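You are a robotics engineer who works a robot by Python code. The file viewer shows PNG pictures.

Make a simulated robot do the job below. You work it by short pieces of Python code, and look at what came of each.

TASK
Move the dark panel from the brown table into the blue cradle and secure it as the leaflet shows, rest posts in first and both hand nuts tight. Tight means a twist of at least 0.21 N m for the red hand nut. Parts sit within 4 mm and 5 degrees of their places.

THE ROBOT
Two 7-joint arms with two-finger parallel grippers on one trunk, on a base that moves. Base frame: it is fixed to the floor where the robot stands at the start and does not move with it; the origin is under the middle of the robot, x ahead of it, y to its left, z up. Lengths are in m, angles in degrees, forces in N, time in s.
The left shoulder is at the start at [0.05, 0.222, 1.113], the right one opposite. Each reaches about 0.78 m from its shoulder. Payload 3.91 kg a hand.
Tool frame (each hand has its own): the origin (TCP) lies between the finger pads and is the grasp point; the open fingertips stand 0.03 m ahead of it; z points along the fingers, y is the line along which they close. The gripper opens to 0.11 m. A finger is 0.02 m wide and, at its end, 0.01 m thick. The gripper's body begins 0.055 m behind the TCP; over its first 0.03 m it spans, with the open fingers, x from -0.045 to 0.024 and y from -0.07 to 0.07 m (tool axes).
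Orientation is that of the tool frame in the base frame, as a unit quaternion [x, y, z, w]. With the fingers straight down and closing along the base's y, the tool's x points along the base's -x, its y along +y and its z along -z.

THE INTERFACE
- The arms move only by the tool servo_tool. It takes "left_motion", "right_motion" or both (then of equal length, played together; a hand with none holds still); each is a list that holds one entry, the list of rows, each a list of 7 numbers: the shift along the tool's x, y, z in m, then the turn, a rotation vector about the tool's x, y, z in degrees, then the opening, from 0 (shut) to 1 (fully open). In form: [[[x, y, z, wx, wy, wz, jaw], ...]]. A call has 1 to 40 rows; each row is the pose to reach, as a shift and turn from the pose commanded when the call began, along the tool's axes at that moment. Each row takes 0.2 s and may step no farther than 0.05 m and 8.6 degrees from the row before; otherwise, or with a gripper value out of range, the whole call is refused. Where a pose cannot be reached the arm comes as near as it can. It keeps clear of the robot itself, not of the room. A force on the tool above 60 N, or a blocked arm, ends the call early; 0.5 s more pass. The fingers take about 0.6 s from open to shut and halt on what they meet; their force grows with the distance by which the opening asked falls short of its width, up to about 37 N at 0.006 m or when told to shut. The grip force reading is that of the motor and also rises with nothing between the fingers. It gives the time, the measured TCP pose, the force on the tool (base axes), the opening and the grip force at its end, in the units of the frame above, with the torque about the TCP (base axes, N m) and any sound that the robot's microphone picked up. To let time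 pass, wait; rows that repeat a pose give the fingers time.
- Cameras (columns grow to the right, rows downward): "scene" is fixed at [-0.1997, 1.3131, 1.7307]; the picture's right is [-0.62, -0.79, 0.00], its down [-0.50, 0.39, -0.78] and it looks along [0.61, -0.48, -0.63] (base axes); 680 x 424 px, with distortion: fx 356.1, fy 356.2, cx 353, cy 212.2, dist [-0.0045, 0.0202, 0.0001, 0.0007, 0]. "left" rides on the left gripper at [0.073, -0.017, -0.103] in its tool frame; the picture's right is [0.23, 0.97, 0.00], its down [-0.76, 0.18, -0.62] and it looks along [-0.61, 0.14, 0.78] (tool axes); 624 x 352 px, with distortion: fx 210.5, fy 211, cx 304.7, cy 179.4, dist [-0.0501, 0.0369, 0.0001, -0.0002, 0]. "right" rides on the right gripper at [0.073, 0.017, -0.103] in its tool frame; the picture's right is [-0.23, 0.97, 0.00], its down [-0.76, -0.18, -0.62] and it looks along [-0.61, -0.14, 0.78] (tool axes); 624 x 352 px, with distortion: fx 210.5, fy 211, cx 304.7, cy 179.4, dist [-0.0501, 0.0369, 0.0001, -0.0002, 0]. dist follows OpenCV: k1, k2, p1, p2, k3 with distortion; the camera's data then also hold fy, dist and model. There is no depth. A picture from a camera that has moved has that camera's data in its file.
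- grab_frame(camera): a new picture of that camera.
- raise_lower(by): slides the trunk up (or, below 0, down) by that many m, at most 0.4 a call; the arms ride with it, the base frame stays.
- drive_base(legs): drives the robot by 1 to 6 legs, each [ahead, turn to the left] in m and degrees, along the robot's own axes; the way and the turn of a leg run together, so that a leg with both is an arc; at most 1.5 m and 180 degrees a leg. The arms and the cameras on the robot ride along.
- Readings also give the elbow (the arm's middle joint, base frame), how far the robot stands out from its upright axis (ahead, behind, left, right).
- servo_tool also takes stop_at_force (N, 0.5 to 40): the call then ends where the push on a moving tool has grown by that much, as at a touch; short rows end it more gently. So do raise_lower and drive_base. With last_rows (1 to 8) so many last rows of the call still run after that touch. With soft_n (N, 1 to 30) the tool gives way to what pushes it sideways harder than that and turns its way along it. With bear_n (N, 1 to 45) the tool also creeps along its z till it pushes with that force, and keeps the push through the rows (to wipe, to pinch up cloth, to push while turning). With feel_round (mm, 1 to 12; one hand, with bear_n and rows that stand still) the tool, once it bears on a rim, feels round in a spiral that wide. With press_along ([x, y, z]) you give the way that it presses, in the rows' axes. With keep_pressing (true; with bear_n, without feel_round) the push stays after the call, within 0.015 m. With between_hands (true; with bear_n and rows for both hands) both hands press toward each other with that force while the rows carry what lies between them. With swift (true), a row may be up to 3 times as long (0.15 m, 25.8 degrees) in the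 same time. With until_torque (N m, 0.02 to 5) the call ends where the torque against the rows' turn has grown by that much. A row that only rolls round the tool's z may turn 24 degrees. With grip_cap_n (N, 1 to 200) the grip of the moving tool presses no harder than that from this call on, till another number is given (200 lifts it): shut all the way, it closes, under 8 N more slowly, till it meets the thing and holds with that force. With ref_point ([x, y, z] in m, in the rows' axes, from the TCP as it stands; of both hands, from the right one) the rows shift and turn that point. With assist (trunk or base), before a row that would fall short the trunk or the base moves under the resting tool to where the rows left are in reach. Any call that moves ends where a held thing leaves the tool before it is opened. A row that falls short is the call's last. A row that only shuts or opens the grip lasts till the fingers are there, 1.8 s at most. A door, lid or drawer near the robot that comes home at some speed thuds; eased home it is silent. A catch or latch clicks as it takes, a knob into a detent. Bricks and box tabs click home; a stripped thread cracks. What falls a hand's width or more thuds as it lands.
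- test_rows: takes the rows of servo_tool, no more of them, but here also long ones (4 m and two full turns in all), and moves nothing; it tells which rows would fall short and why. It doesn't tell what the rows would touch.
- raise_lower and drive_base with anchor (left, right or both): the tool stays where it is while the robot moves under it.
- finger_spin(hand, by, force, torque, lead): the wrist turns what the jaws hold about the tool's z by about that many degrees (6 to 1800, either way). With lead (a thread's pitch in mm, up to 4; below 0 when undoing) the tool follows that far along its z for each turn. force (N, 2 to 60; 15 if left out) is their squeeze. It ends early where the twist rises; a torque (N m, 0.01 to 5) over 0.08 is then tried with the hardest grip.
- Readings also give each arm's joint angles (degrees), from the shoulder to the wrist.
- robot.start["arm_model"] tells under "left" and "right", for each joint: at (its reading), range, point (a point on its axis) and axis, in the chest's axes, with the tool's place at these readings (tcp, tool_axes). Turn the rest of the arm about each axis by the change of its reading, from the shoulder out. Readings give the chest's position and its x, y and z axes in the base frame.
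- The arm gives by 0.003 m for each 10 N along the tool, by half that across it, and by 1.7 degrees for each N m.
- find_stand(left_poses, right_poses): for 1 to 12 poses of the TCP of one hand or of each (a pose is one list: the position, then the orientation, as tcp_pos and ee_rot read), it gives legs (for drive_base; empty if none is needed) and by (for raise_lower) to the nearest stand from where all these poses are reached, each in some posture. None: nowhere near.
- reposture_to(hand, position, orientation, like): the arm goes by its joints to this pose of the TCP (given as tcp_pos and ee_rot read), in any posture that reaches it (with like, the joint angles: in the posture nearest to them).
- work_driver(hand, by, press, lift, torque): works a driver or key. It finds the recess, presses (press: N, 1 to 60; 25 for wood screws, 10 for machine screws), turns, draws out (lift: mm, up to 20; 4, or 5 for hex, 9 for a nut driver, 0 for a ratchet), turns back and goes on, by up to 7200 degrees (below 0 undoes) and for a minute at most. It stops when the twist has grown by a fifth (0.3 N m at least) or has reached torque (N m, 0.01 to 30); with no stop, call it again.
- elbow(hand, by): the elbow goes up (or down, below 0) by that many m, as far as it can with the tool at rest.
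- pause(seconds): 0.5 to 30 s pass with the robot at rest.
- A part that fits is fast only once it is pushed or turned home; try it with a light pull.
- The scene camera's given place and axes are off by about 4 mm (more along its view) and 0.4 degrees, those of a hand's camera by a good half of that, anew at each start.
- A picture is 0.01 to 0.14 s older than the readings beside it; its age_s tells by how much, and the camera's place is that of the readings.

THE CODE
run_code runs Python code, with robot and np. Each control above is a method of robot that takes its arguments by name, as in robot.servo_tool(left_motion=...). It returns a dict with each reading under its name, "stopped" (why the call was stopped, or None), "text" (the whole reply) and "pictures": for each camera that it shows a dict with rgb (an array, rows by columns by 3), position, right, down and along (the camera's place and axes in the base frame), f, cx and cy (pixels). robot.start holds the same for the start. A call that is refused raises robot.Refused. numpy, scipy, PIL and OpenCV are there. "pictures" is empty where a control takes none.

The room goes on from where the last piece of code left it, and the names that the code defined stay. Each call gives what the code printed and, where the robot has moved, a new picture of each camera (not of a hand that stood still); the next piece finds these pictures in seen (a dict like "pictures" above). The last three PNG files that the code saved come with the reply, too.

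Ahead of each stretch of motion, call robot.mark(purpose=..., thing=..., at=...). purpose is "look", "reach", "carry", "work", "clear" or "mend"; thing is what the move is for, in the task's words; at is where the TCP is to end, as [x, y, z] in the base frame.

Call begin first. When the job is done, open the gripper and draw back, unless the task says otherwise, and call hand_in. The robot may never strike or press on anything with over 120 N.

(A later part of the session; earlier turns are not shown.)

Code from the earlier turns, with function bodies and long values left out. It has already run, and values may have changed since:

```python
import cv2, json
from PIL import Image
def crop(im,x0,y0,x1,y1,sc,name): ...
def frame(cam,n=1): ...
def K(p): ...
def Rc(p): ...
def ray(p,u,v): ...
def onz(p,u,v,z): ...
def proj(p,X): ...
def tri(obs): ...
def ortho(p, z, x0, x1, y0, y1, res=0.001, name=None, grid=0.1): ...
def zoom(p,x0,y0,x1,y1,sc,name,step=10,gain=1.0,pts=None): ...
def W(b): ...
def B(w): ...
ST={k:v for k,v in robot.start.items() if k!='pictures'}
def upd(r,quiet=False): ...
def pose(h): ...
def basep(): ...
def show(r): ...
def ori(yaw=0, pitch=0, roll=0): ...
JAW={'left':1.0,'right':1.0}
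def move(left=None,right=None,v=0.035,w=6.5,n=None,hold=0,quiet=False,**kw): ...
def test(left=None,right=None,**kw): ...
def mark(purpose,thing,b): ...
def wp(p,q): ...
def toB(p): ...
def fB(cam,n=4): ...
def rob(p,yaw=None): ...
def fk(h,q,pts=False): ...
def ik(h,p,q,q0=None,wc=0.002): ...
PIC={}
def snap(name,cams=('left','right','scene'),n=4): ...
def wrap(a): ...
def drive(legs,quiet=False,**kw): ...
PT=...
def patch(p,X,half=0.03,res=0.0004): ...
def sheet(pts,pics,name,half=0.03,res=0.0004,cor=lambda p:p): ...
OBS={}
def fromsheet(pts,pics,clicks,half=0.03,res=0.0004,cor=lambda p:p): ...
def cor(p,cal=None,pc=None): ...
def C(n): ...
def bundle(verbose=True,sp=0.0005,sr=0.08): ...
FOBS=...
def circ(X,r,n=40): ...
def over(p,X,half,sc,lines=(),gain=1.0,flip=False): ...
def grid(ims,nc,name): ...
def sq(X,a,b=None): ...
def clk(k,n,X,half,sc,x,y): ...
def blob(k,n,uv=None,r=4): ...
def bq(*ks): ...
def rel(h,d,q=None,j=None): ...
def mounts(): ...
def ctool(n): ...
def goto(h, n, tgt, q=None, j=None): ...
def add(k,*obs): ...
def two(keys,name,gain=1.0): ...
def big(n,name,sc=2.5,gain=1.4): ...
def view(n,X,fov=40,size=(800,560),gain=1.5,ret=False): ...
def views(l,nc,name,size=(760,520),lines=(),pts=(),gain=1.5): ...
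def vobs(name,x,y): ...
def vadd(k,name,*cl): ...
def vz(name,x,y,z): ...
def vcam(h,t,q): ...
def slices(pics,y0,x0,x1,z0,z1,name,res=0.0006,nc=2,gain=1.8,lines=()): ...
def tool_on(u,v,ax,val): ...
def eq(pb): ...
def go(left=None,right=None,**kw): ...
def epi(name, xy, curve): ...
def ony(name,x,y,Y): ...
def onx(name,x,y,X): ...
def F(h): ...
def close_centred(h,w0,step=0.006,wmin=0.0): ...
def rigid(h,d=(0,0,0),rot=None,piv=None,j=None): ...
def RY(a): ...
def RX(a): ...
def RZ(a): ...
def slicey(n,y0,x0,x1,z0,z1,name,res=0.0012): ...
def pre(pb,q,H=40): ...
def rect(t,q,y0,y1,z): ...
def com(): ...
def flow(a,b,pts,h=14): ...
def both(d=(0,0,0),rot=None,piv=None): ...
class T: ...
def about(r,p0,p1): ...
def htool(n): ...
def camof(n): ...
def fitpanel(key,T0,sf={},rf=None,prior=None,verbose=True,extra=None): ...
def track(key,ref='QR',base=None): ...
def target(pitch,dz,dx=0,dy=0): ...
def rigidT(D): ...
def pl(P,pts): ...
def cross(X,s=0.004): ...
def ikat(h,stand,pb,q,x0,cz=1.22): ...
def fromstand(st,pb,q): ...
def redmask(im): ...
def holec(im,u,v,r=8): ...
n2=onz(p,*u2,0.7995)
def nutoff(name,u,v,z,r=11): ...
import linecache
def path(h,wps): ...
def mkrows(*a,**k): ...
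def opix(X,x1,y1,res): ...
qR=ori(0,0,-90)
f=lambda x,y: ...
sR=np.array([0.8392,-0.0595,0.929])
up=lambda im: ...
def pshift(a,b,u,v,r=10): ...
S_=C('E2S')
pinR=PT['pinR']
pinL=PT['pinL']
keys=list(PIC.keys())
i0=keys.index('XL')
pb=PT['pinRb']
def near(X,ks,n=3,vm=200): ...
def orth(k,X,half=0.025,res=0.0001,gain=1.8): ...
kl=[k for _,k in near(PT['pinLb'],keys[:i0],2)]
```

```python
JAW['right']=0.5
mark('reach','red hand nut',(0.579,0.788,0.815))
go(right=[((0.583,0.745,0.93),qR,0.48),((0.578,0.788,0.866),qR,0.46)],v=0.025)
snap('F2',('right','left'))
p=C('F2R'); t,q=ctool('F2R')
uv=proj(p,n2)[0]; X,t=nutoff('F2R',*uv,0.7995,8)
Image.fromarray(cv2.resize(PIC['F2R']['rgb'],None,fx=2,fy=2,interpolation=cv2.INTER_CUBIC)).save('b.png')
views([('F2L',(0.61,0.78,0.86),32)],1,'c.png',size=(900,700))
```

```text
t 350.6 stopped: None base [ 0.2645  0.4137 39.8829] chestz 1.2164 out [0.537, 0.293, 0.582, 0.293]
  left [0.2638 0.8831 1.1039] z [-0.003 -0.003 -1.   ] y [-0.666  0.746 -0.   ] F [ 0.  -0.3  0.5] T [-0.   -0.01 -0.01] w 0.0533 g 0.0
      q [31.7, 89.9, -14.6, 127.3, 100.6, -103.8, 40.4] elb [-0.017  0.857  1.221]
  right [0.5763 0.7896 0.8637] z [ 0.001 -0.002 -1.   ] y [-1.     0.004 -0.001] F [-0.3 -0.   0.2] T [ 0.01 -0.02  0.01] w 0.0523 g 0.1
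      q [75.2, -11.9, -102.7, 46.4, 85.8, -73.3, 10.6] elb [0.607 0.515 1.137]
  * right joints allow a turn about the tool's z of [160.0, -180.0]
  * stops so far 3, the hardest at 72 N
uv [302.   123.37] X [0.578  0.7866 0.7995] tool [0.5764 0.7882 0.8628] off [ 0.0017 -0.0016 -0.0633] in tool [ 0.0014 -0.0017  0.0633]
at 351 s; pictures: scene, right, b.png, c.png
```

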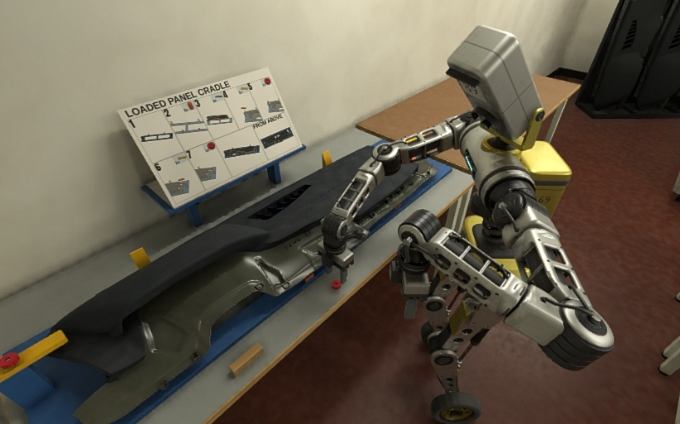

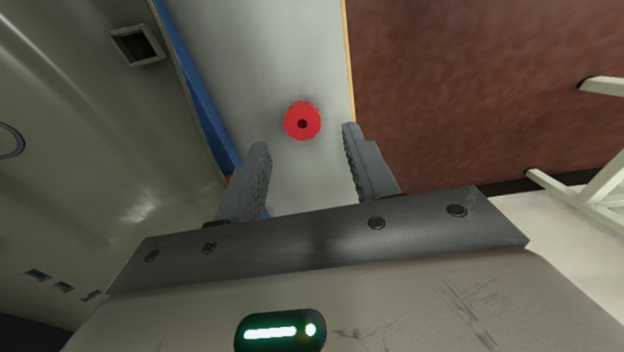

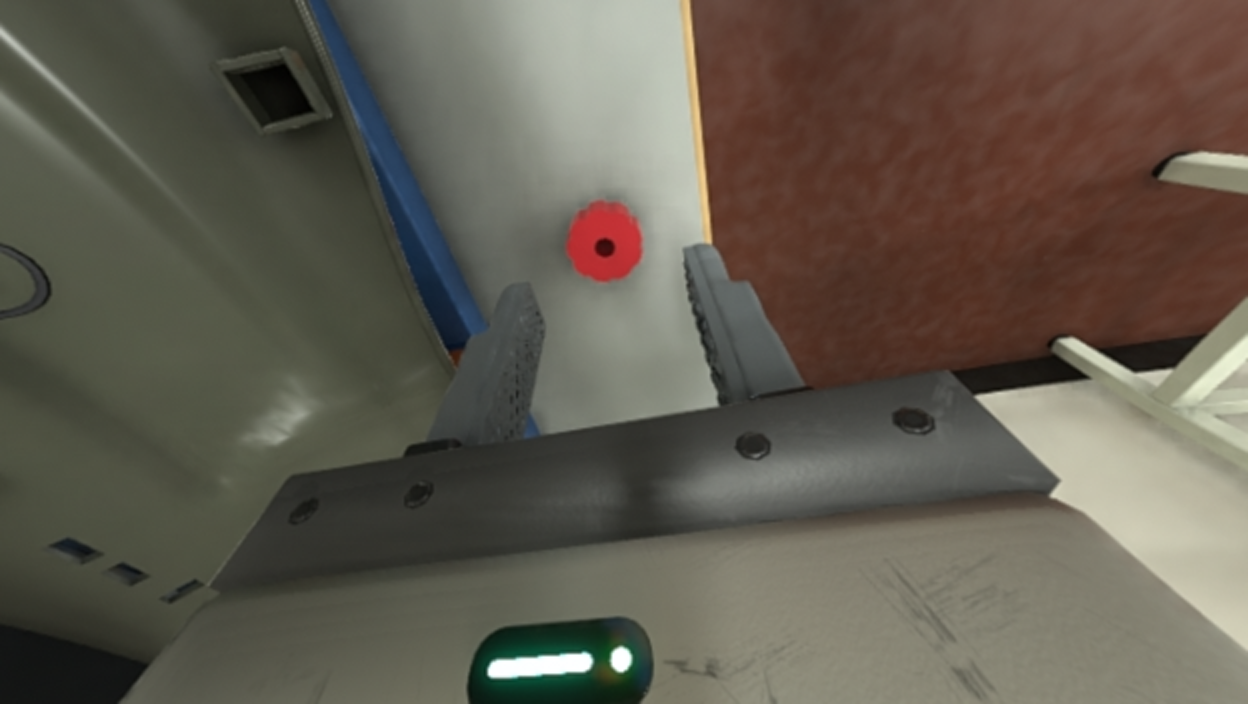

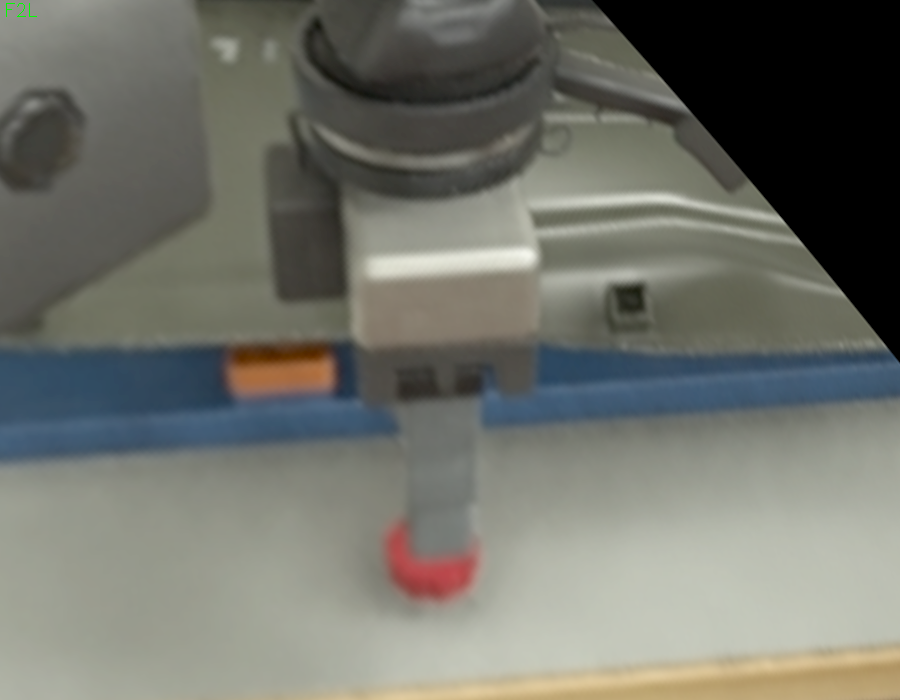

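```python
print([onz(p,u/2,v/2,0.85).round(3) for u,v in((350,110),(400,250),(445,345))])
go(right=[rel('right',(0.0017,-0.0016,-0.0478),qR,0.42)],v=0.016)
snap('G2',('right',))
uv=proj(C('G2R'),X)[0]; X,t=nutoff('G2R',*uv,0.7995)
Image.fromarray(cv2.resize(PIC['G2R']['rgb'][60:240,200:420],None,fx=5,fy=5,interpolation=cv2.INTER_CUBIC)).save('b.png')
```

```text
[array([0.623, 0.717, 0.85 ]), array([0.631, 0.752, 0.85 ]), array([0.634, 0.787, 0.85 ])]
t 351.8 stopped: None base [ 0.2645  0.4137 39.8829] chestz 1.2165 out [0.538, 0.293, 0.582, 0.293]
  left [0.2638 0.8831 1.1039] z [-0.003 -0.003 -1.   ] y [-0.666  0.746 -0.   ] F [ 0.1  0.3 -0.1] T [-0.02 -0.02  0.02] w 0.0533 g 0.1
      q [31.7, 89.9, -14.6, 127.3, 100.6, -103.7, 40.4] elb [-0.017  0.856  1.221]
  right [0.5786 0.7879 0.8182] z [-0.002 -0.001 -1.   ] y [-1.    -0.006  0.002] F [ 0.8  0.3 -0.1] T [ 0.02 -0.02  0.04] w 0.0462 g 0.1
      q [69.7, -15.6, -105.3, 36.6, 85.6, -68.9, 5.1] elb [0.584 0.517 1.115]
  * right joints allow a turn about the tool's z of [160.0, -170.0]
  * stops so far 3, the hardest at 72 N
uv [303.93 152.42] X [0.5792 0.787  0.7995] tool [0.5791 0.7882 0.8164] off [ 0.0001 -0.0012 -0.0169] in tool [ 0.0012 -0.0001  0.0169]
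at 352 s; pictures: scene, right, b.png
```

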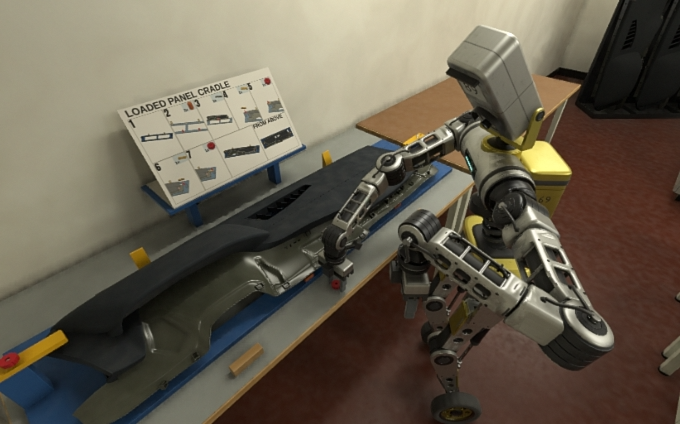

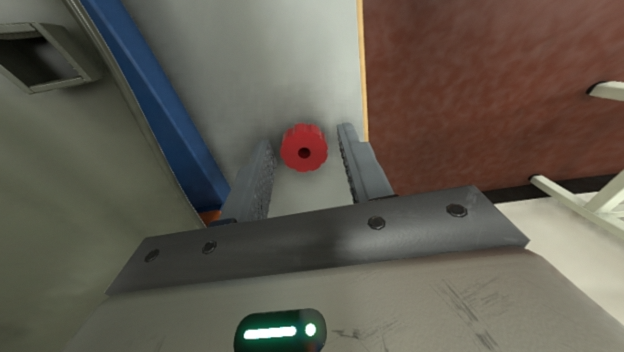

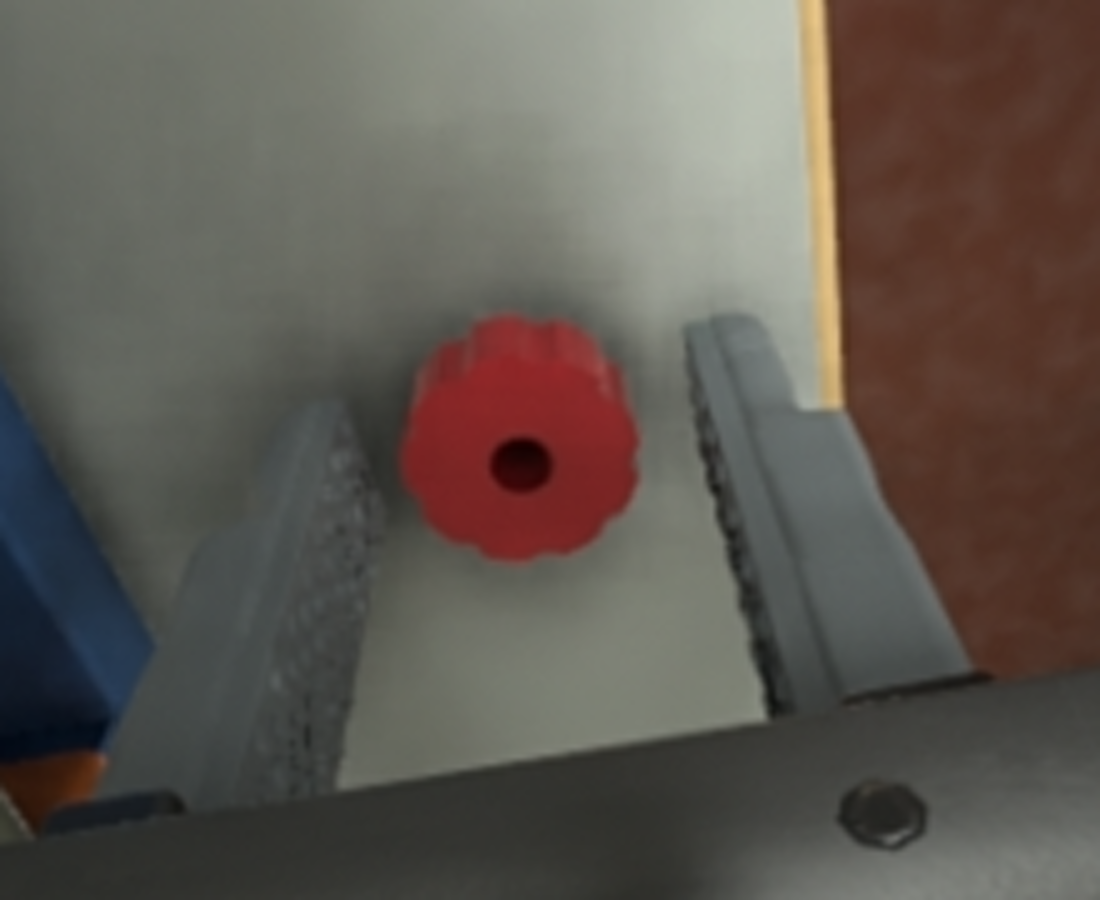

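```python
move(right=[rel('right',(0,-0.0008,-0.0013),None,0.38)],n=1,quiet=True)
move(right=[(pose('right')[0],None,0.0)],n=1,quiet=True)
print(ST['right_gripper_width'],ST['right_grip_force'],pose('right')[0],F('right'))
snap('H2',('right',)); X,t=nutoff('H2R',304,155,0.7995)
assert 0.028<ST['right_gripper_width']<0.033
mark('carry','red hand nut',(0.8392,-0.0595,0.952))
p0,q0=pose('right'); qS=ori(0,0,-118)
go(right=[(p0+[-0.001,-0.003,0.05],qR,0),((0.585,0.70,0.965),qR,0),((0.63,0.55,1.04),ori(0,0,-95),0),((0.70,0.33,1.05),ori(0,0,-103),0),((0.775,0.09,1.035),ori(0,0,-112),0),((0.8392,-0.0595,1.006),qS,0)],v=0.04)
snap('I2',('right','scene'))
t,q=ctool('I2R'); print(t)
Image.fromarray(cv2.resize(PIC['I2R']['rgb'],None,fx=2,fy=2,interpolation=cv2.INTER_CUBIC)).save('b.png')
views([('I2R',sR,14),('D2R',sR,14)],2,'c.png',size=(700,600),lines=[circ(sR,0.003)],gain=1.0)
```

```text
0.0308 37.3 [0.5793 0.7861 0.8167] [ 0.1948  1.0826 -0.1   ]
uv [305.39 155.46] X [0.5782 0.787  0.7995] tool [0.5786 0.7862 0.8157] off [-0.0005  0.0009 -0.0162] in tool [-0.0009  0.0004  0.0162]
t 359.8 stopped: None base [ 0.2646  0.4138 39.8829] chestz 1.2164 out [0.348, 0.293, 0.582, 0.825]
  left [0.2637 0.8833 1.1039] z [-0.003 -0.003 -1.   ] y [-0.666  0.746 -0.   ] F [ 1.2  0.4 -0.2] T [-0.01  0.   -0.01] w 0.0533 g 0.1
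      q [31.5, 89.9, -14.4, 127.3, 100.6, -103.7, 40.4] elb [-0.017  0.856  1.221]
  right [ 0.8365 -0.0594  1.0054] z [ 0.002  0.003 -1.   ] y [-0.886 -0.463 -0.004] F [ 0.3  0.1 -1.4] T [-0.   -0.01  0.01] w 0.0308 g 37.3
      q [103.8, 113.1, -98.4, 65.1, 83.6, -91.4, -125.4] elb [0.553 0.002 1.19 ]
  * right joints allow a turn about the tool's z of [300.0, -40.0]
  * stops so far 3, the hardest at 72 N
[ 0.838  -0.0587  1.0045]
at 360 s; pictures: scene, right, b.png, c.png
```

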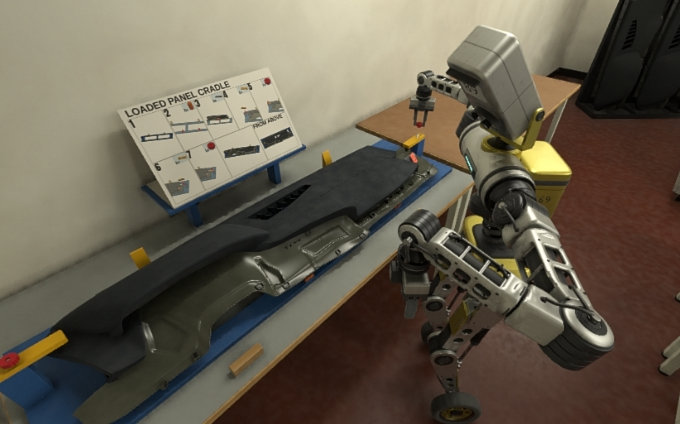

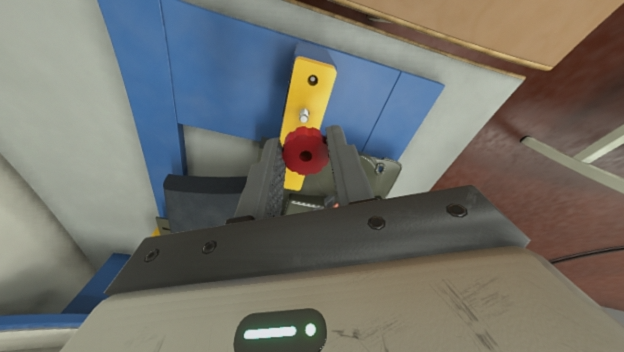

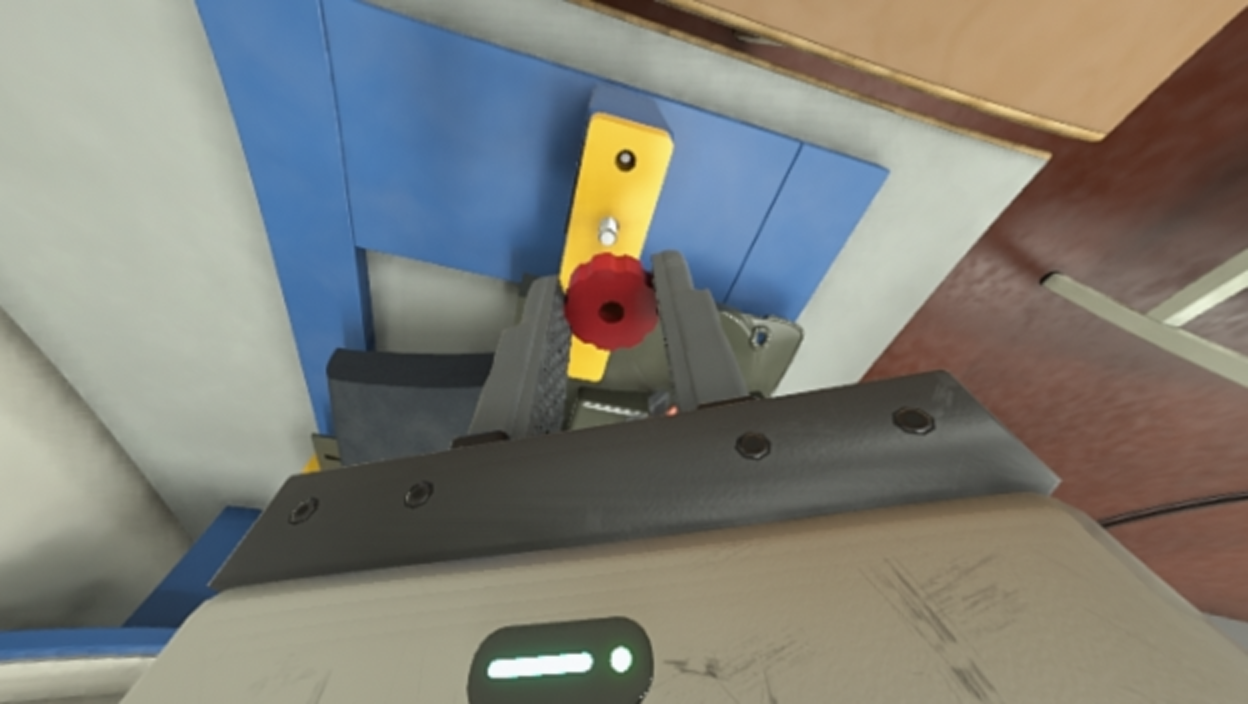

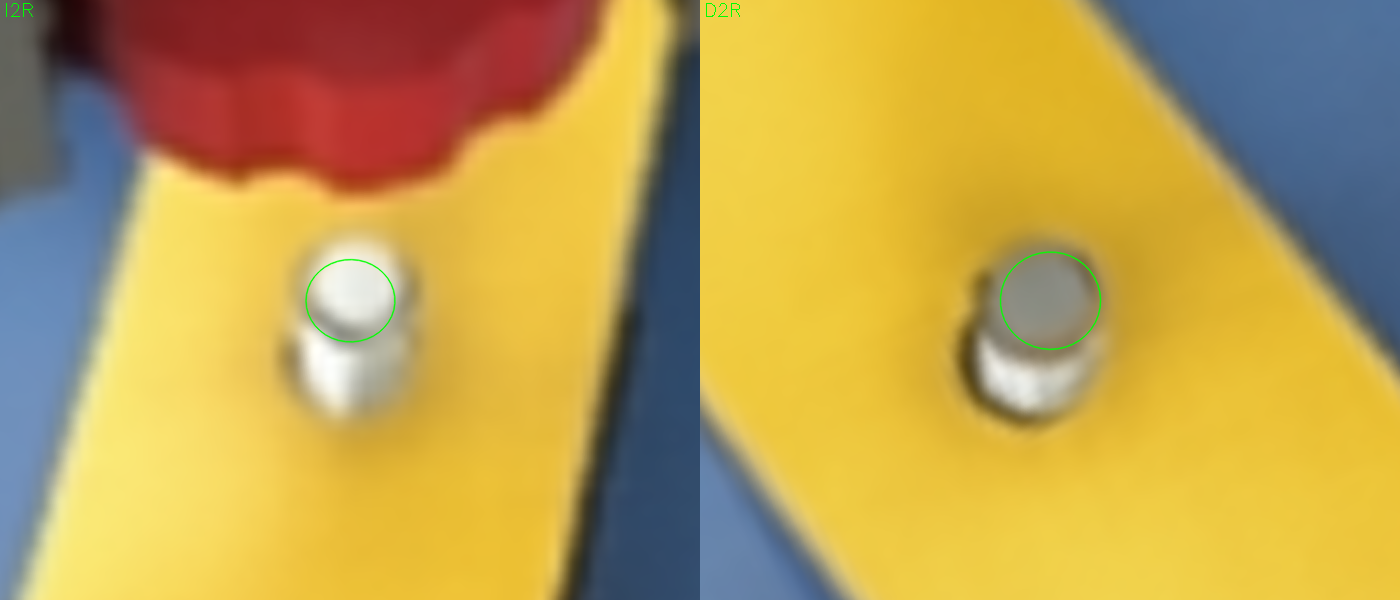

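```python
X=vz('c.png',356,283,0.929); t,q=ctool('I2R')
nin=np.array([-0.0006,0.0004,0])
off=X-(t+q.apply(nin)); print(X,off)
move(right=[rel('right',(off[0],off[1],-0.0345),qS,0)],v=0.012)
snap('J2',('right',))
def chk(k,z=0.914):
    t,q=ctool(k); nb=t+q.apply(nin+[0,0,0.035]); print(k,t,nb)
    a=ortho(C(k),z,0.815,0.865,-0.105,-0.04,0.0001,None,0.01)
    cv2.circle(a,opix(nb,0.865,-0.04,0.0001),40,(0,255,255),1,cv2.LINE_AA); cv2.circle(a,opix(nb+[0.0001,-0.03,0],0.865,-0.04,0.0001),45,(0,255,255),1,cv2.LINE_AA); return a
grid([chk('I2R'),chk('J2R')],2,'b.png')
```

```text
[ 0.8393 -0.0582  0.929 ] [ 0.002   0.0001 -0.0755]
t 361.0 stopped: None base [ 0.2646  0.4138 39.8829] chestz 1.2164 out [0.348, 0.293, 0.582, 0.826]
  left [0.2638 0.8831 1.1039] z [-0.003 -0.003 -1.   ] y [-0.666  0.746 -0.   ] F [ 0.2 -1.5  0.1] T [0.01 0.03 0.  ] w 0.0533 g 0.0
      q [31.5, 89.9, -14.5, 127.3, 100.6, -103.8, 40.4] elb [-0.013  0.859  1.221]
  right [ 0.8389 -0.0588  0.9693] z [-0.002 -0.003 -1.   ] y [-0.882 -0.471  0.004] F [-0.5 -0.  -0.2] T [ 0.01 -0.02 -0.03] w 0.0308 g 36.8
      q [104.7, 112.3, -106.4, 63.7, 86.1, -85.1, -125.9] elb [0.558 0.004 1.186]
  * right joints allow a turn about the tool's z of [300.0, -40.0]
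  * stops so far 3, the hardest at 72 N
I2R [ 0.838  -0.0587  1.0045] [ 0.8376 -0.0582  0.9695]
J2R [ 0.8383 -0.0582  0.9693] [ 0.8376 -0.058   0.9343]
at 361 s; pictures: scene, right, b.png
```

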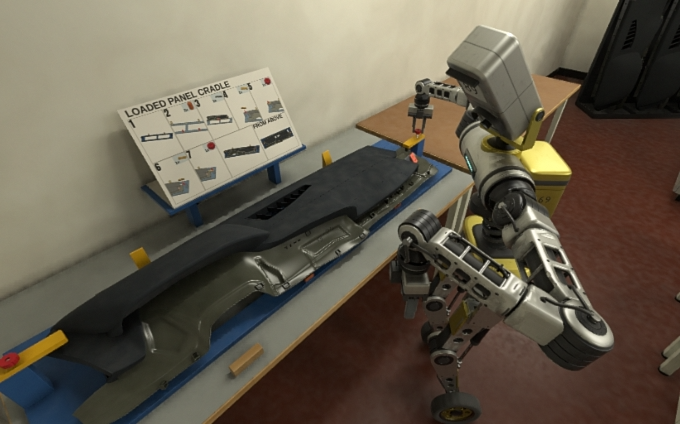

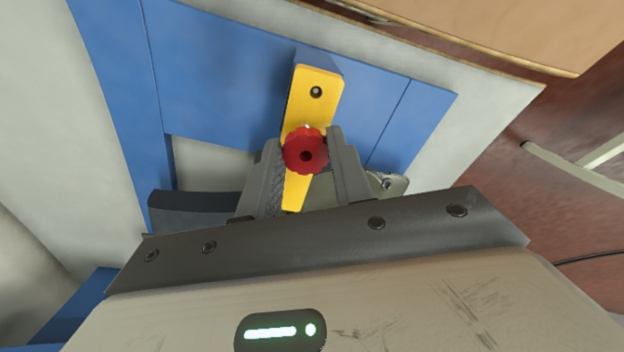

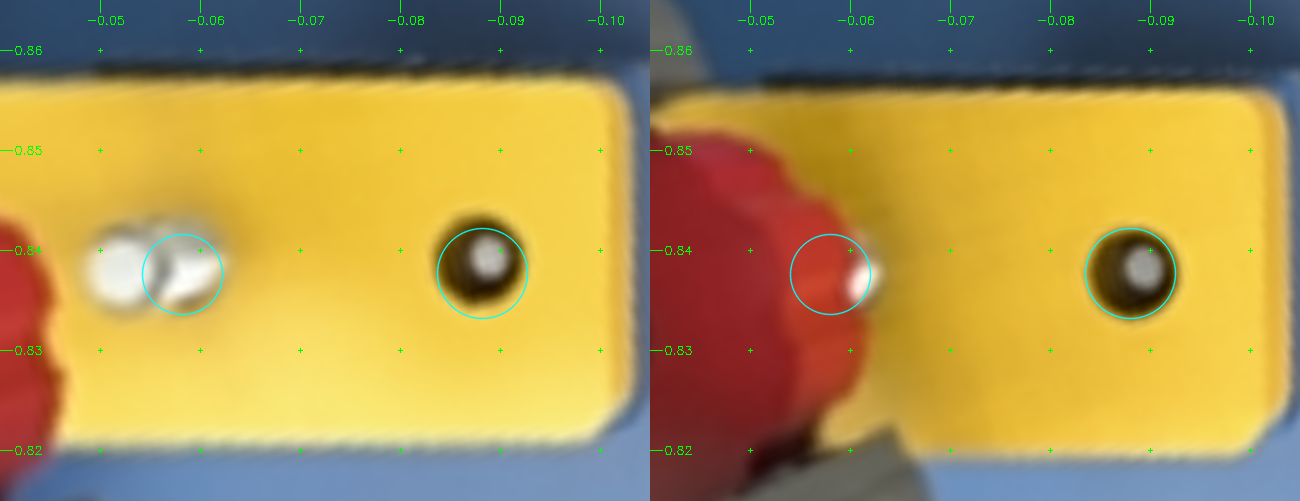

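```python
p0,q0=pose('right')
move(right=[(p0+[0.0001,-0.0005,-0.003],None,0),(p0+[0.0001,-0.0005,-0.021],None,0)],n=11,stop_at_force=4.5)
snap('K2',('right',))
grid([chk('J2R'),chk('K2R')],2,'b.png')
```

```text
t 363.3 stopped: stopped in row 9 (right hand): the force on the tool changed by as much as was asked; the commanded pose now lies on the row's line, as far along as the tool got base [ 0.2646  0.4138 39.8829] chestz 1.2163 out [0.348, 0.293, 0.582, 0.828]
  left [0.2637 0.8833 1.1038] z [-0.003 -0.003 -1.   ] y [-0.666  0.746 -0.   ] F [ 0.2 -0.8 -0.1] T [0.   0.   0.03] w 0.0533 g 0.1
      q [31.5, 89.9, -14.4, 127.3, 100.6, -103.8, 40.4] elb [-0.013  0.859  1.221]
  right [ 0.8397 -0.0611  0.9554] z [-0.001 -0.002 -1.   ] y [-0.881 -0.473  0.002] F [ 0.6  0.1 -0.2] T [ 0.03 -0.04 -0.01] w 0.0308 g 36.5
      q [105.3, 111.7, -110.0, 62.2, 87.6, -82.4, -126.7] elb [0.56  0.002 1.184]
  * right joints allow a turn about the tool's z of [300.0, -40.0]
  * stops so far 3, the hardest at 72 N
  * stopped in row 9 (right hand) the force on the tool changed by as much as was asked; the commanded pose now lies on the row's line, as far along as the tool got
J2R [ 0.8383 -0.0582  0.9693] [ 0.8376 -0.058   0.9343]
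K2R [ 0.8401 -0.0608  0.9547] [ 0.8394 -0.0606  0.9197]
at 363 s; pictures: scene, right, b.png
```

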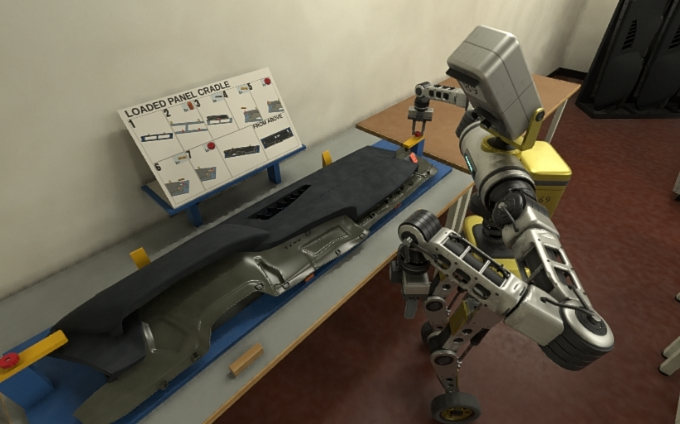

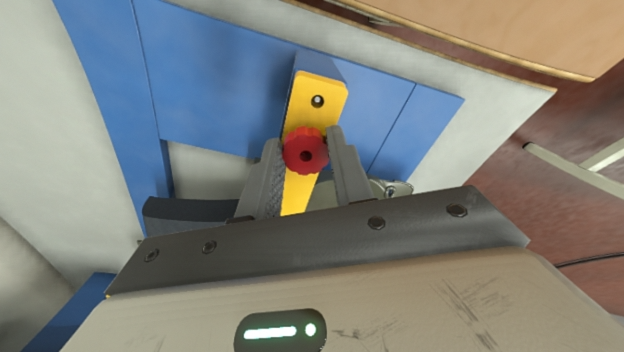

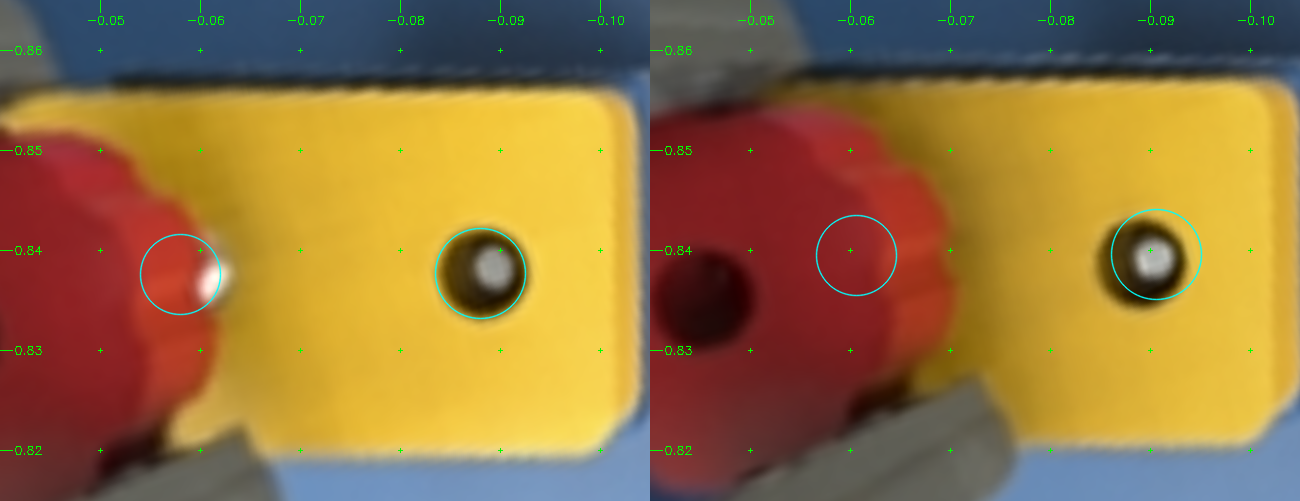

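```python
p0,q0=pose('right')
mark('work','red hand nut',(0.8392,-0.0595,0.947))
d=q0.inv().apply([-0.0002,0.0004,0]).tolist()
ang=[6]+list(range(22,283,20))
rows=[d+[0,0,float(a),0.0] for a in ang]
r=upd(robot.servo_tool(right_motion=[rows],bear_n=4,until_torque=0.2))
snap('L2',('right',))
t,q=ctool('L2R'); print(t)
Image.fromarray(cv2.resize(PIC['L2R']['rgb'][20:220,170:450],None,fx=4,fy=4,interpolation=cv2.INTER_CUBIC)).save('b.png')
```

```text
t 366.8 stopped: None base [ 0.2644  0.4143 39.8829] chestz 1.2164 out [0.348, 0.293, 0.582, 0.8]
  left [0.2637 0.8837 1.1036] z [-0.003 -0.003 -1.   ] y [-0.666  0.746 -0.   ] F [ 0.7 -0.7  0. ] T [-0.02  0.03  0.  ] w 0.0533 g 0.1
      q [31.5, 89.9, -14.5, 127.3, 100.6, -103.7, 40.4] elb [-0.013  0.859  1.221]
  right [ 0.8409 -0.059   0.9554] z [ 0.006  0.    -1.   ] y [ 0.282 -0.959  0.001] F [2.6 3.1 3. ] T [ 0.11 -0.11  0.05] w 0.0308 g 36.5
      q [91.8, 110.2, -106.2, 62.4, 96.5, -76.6, 155.0] elb [0.567 0.001 1.208]
  * right joints allow a turn about the tool's z of [10.0, -320.0]
  * stops so far 3, the hardest at 72 N
[ 0.8405 -0.0581  0.9537]
at 367 s; pictures: scene, right, b.png
```

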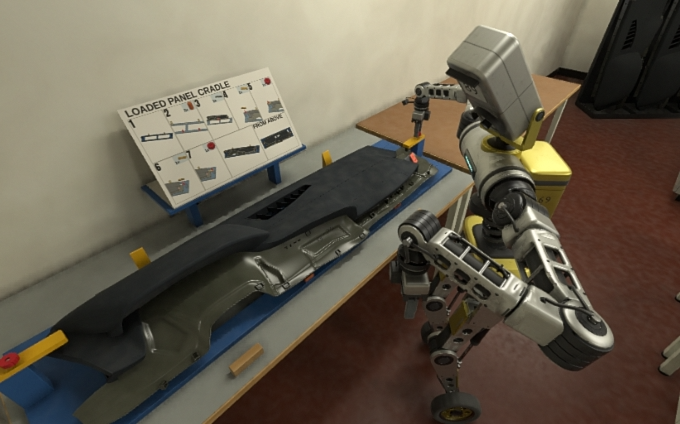

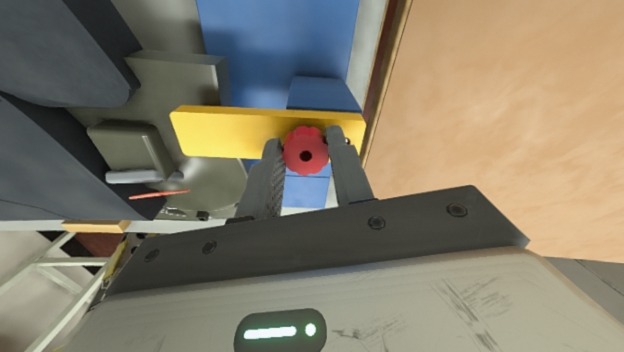

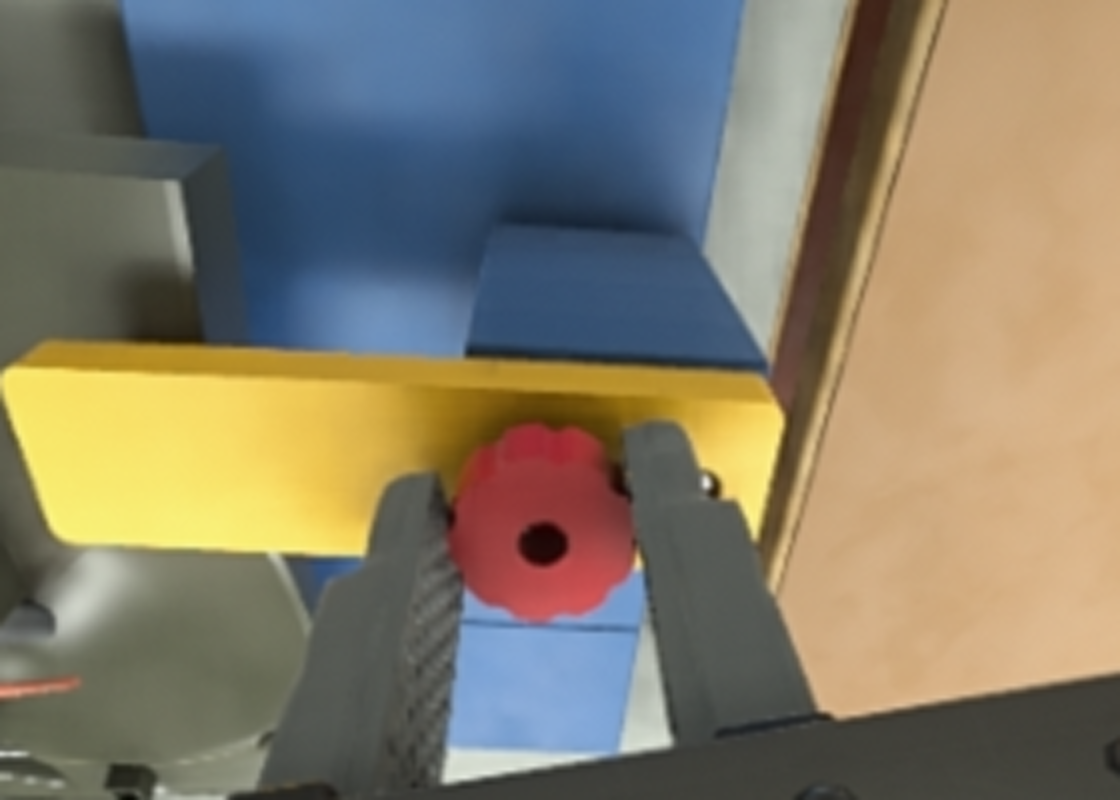

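```python
r=upd(robot.finger_spin(hand='right',by=1800,force=15,torque=0.32,lead=1.25))
snap('M2',('right','scene'))
t,q=ctool('M2R'); print(t)
Image.fromarray(cv2.resize(PIC['M2R']['rgb'][20:220,170:450],None,fx=4,fy=4,interpolation=cv2.INTER_CUBIC)).save('b.png')
```

```text
t 425.8 stopped: the twist at the wrist rose to the torque asked for base [ 0.2646  0.4138 39.8829] chestz 1.2164 out [0.348, 0.293, 0.582, 0.78]
  left [0.2637 0.8832 1.1039] z [-0.003 -0.003 -1.   ] y [-0.666  0.746 -0.   ] F [-0.5  0.3  0.5] T [ 0.04 -0.01 -0.01] w 0.0533 g 0.2
      q [31.5, 89.9, -14.5, 127.3, 100.6, -103.8, 40.4] elb [-0.013  0.859  1.221]
  right [ 0.8393 -0.0591  0.9516] z [ 0.002 -0.    -1.   ] y [0.32  0.947 0.   ] F [ 0.  -0.4 -0.1] T [-0.    0.04  0.  ] w 0.0479 g 0.0
      q [53.8, 108.2, -92.0, 62.8, 118.9, -63.8, 6.1] elb [0.585 0.018 1.261]
  * left_mean force [-0.2, -0.33, 0.14]
  * right_mean force [0.04, -0.07, 0.14]
  * stops so far 3, the hardest at 72 N
  * fingers rolled 1173.0
  * strokes 10
[ 0.8388 -0.059   0.9509]
at 426 s; pictures: scene, right, b.png
```

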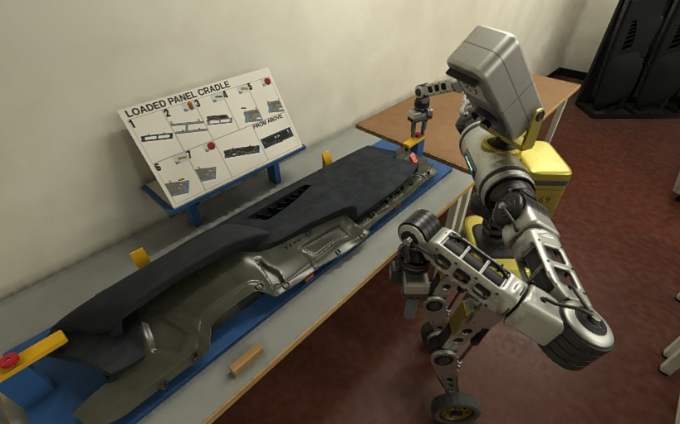

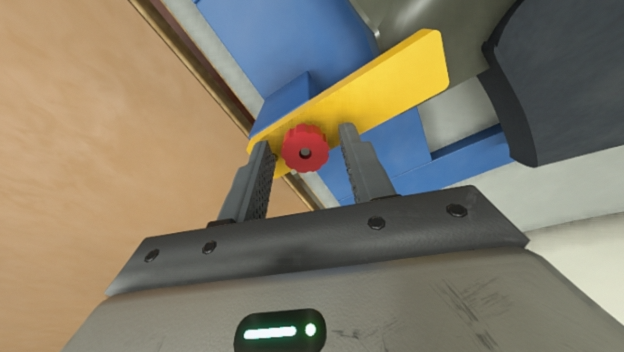

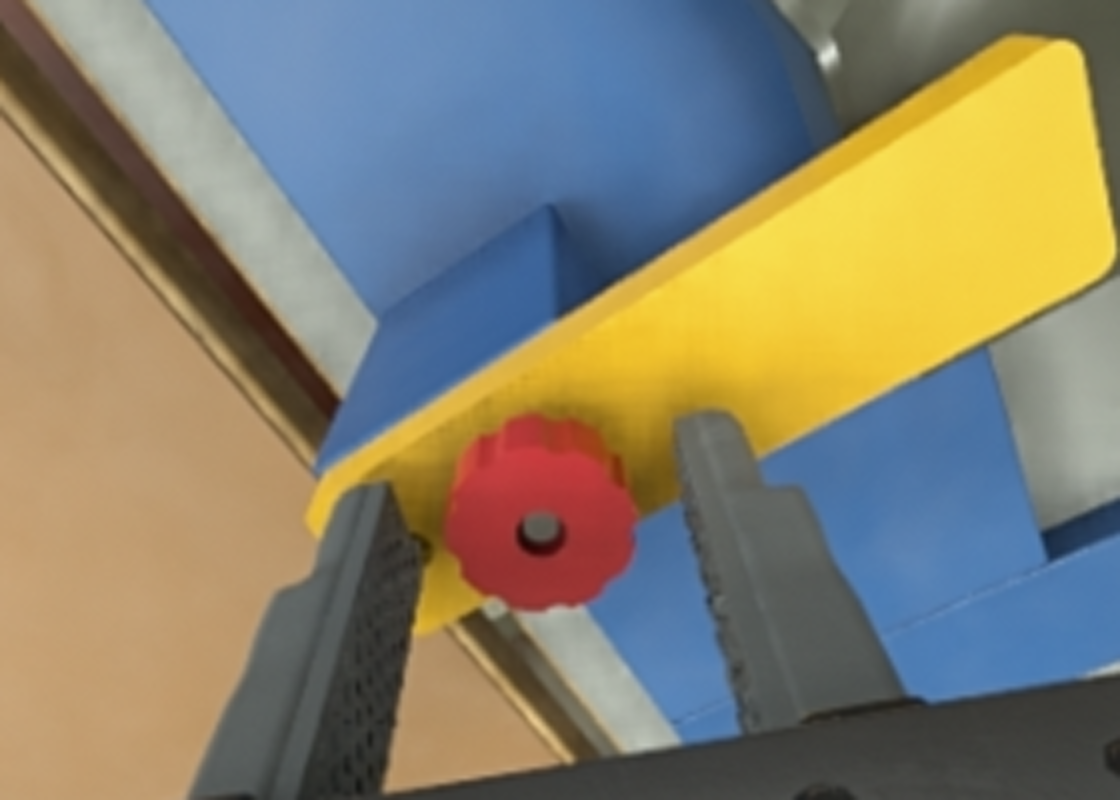

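```python
for ref in('v2S',):
  for nm,u,v,z,rr in[('left tip',78,412,0.86,8),('left crease',150,345,0.89,9),('clip2',163,385,0.86,7),('mid',270,275,0.88,14),('box',306,254,0.88,9),('vent',282,200,0.93,14),('tag',414,159,0.915,5),('right end',432,170,0.86,7),('nutL',12,360,0.95,9),('post',309,277,0.83,5)]:
    d,cc=pshift(PIC[ref]['rgb'],PIC['M2S']['rgb'],u,v,rr)
    if cc: print('  ',nm,d.round(2),round(cc,3),((onz(S_,u+d[0],v+d[1],z)-onz(S_,u,v,z))*1000).round(1))
print([(k,proj(C(k),pb)[0].round()) for k in('I2R','J2R','K2R','L2R','M2R')])
a=ortho(C('D2R'),0.868,0.64,0.90,-0.06,0.12,0.0004,None,0.02); b=ortho(C('K2R'),0.868,0.64,0.90,-0.06,0.12,0.0004,None,0.02); c=ortho(C('L2R'),0.868,0.64,0.90,-0.06,0.12,0.0004,None,0.02)
grid([a,b,c],3,'b.png')
views([('I2R',pb-[0,0.05,0],14),('M2R',pb,14)],2,'c.png',size=(700,560),gain=1.6)
print(pose('right')[1].apply([1,0,0]))
```

```text
left tip [-1.37  0.49] 0.971 [1.2 2.3 0. ]
   left crease [-1.1   0.57] 0.993 [0.5 2.5 0. ]
   clip2 [-1.31  0.25] 0.947 [1.8 2.3 0. ]
   mid [-0.75  0.39] 0.989 [0.5 2.5 0. ]
   box [-0.61  0.41] 0.985 [0.1 2.6 0. ]
   vent [-0.38  0.28] 0.955 [-0.2  2.   0. ]
   tag [-0.13  0.43] 0.981 [-1.6  3.4  0. ]
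   right end [-0.09  0.36] 0.971 [-1.3  2.9  0. ]
   nutL [ 0.03 -0.02] 0.99 [ 0. -0. -0.]
   post [0.02 0.15] 0.982 [-0.5  0.4  0. ]
[('I2R', array([172., 247.])), ('J2R', array([160., 263.])), ('K2R', array([157., 271.])), ('L2R', array([-51742., -34023.])), ('M2R', array([1228.,  -31.]))]
[-0.9473  0.3204 -0.002 ]
at 426 s; pictures: b.png, c.png
```

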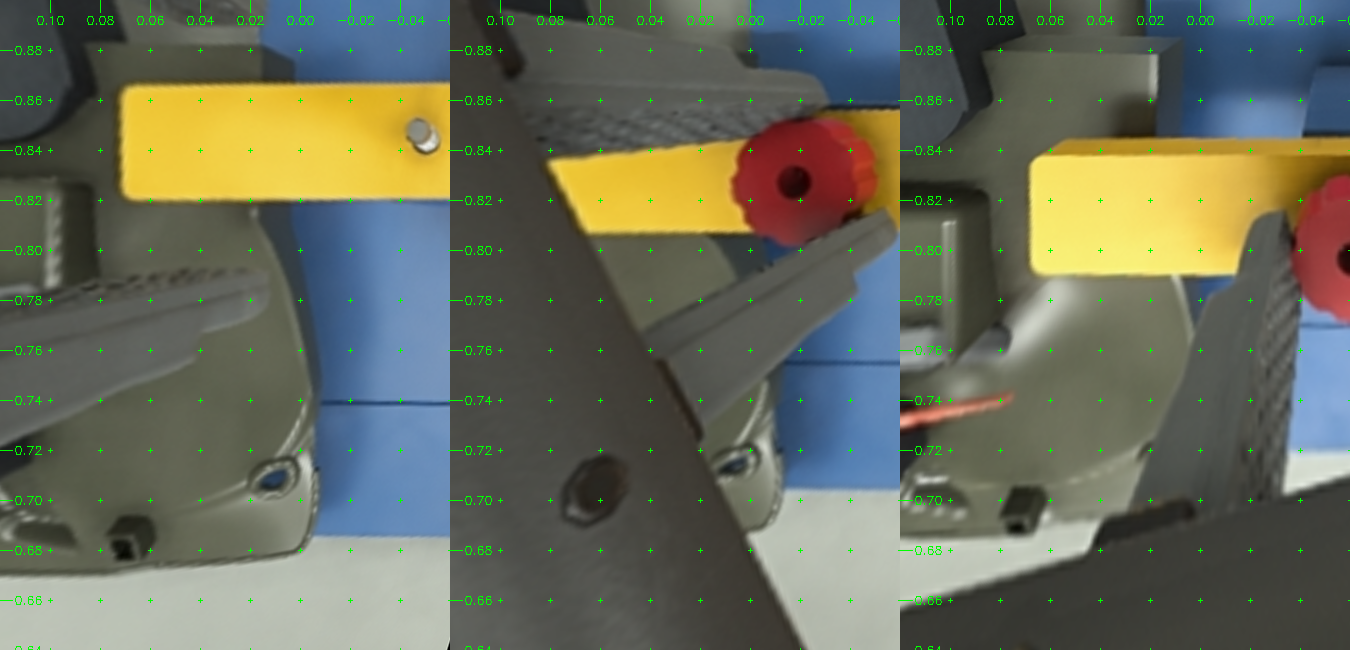

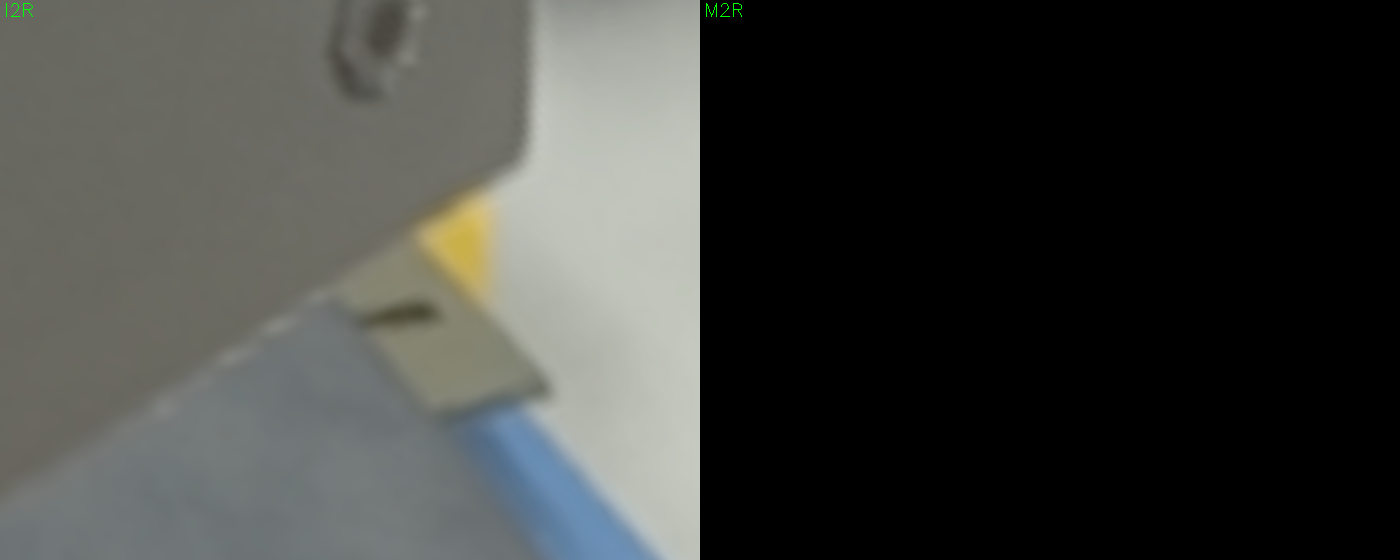

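```python
print(C('sR')['position']-PT['P_hR'],C('wL')['position']-PT['P_hR'])
p0,q0=pose('right'); JAW['right']=0.435
mark('clear','red hand nut',(0.88,0.20,1.125))
go(right=[(p0+[0,0,0.045],None,0.47),((0.85,0.01,1.07),ori(0,0,8),0.65),((0.88,0.20,1.125),ori(0,0,-12),0.9)],v=0.035)
snap('N2',('right','left','scene'),n=6)
Image.fromarray(cv2.resize(PIC['N2R']['rgb'],None,fx=2,fy=2,interpolation=cv2.INTER_CUBIC)).save('b.png')
grid([orth('a2R',pb+[0,0,0.002]),orth('N2R',pb+[0,0,0.002])],2,'c.png')
```

```text
[-0.1589  0.1844  0.4021] [-0.1571  0.2335  0.3633]
t 428.8 stopped: None base [ 0.2644  0.4137 39.8829] chestz 1.2164 out [0.38, 0.293, 0.582, 0.621]
  left [0.2637 0.8832 1.1039] z [-0.003 -0.003 -1.   ] y [-0.666  0.746 -0.   ] F [-0.4  0.3 -0.5] T [ 0.03 -0.01  0.05] w 0.0533 g 0.1
      q [31.5, 89.9, -14.5, 127.3, 100.6, -103.7, 40.4] elb [-0.013  0.859  1.221]
  right [0.8773 0.1984 1.126 ] z [ 0.002  0.    -1.   ] y [-0.213  0.977 -0.   ] F [-0.4  0.4 -0.4] T [0.02 0.03 0.  ] w 0.1002 g 0.1
      q [40.6, 93.4, -24.5, 87.8, 91.9, -106.0, 23.8] elb [0.641 0.051 1.237]
  * right joints allow a turn about the tool's z of [140.0, -190.0]
  * stops so far 3, the hardest at 72 N
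at 429 s; pictures: scene, right, b.png, c.png
```

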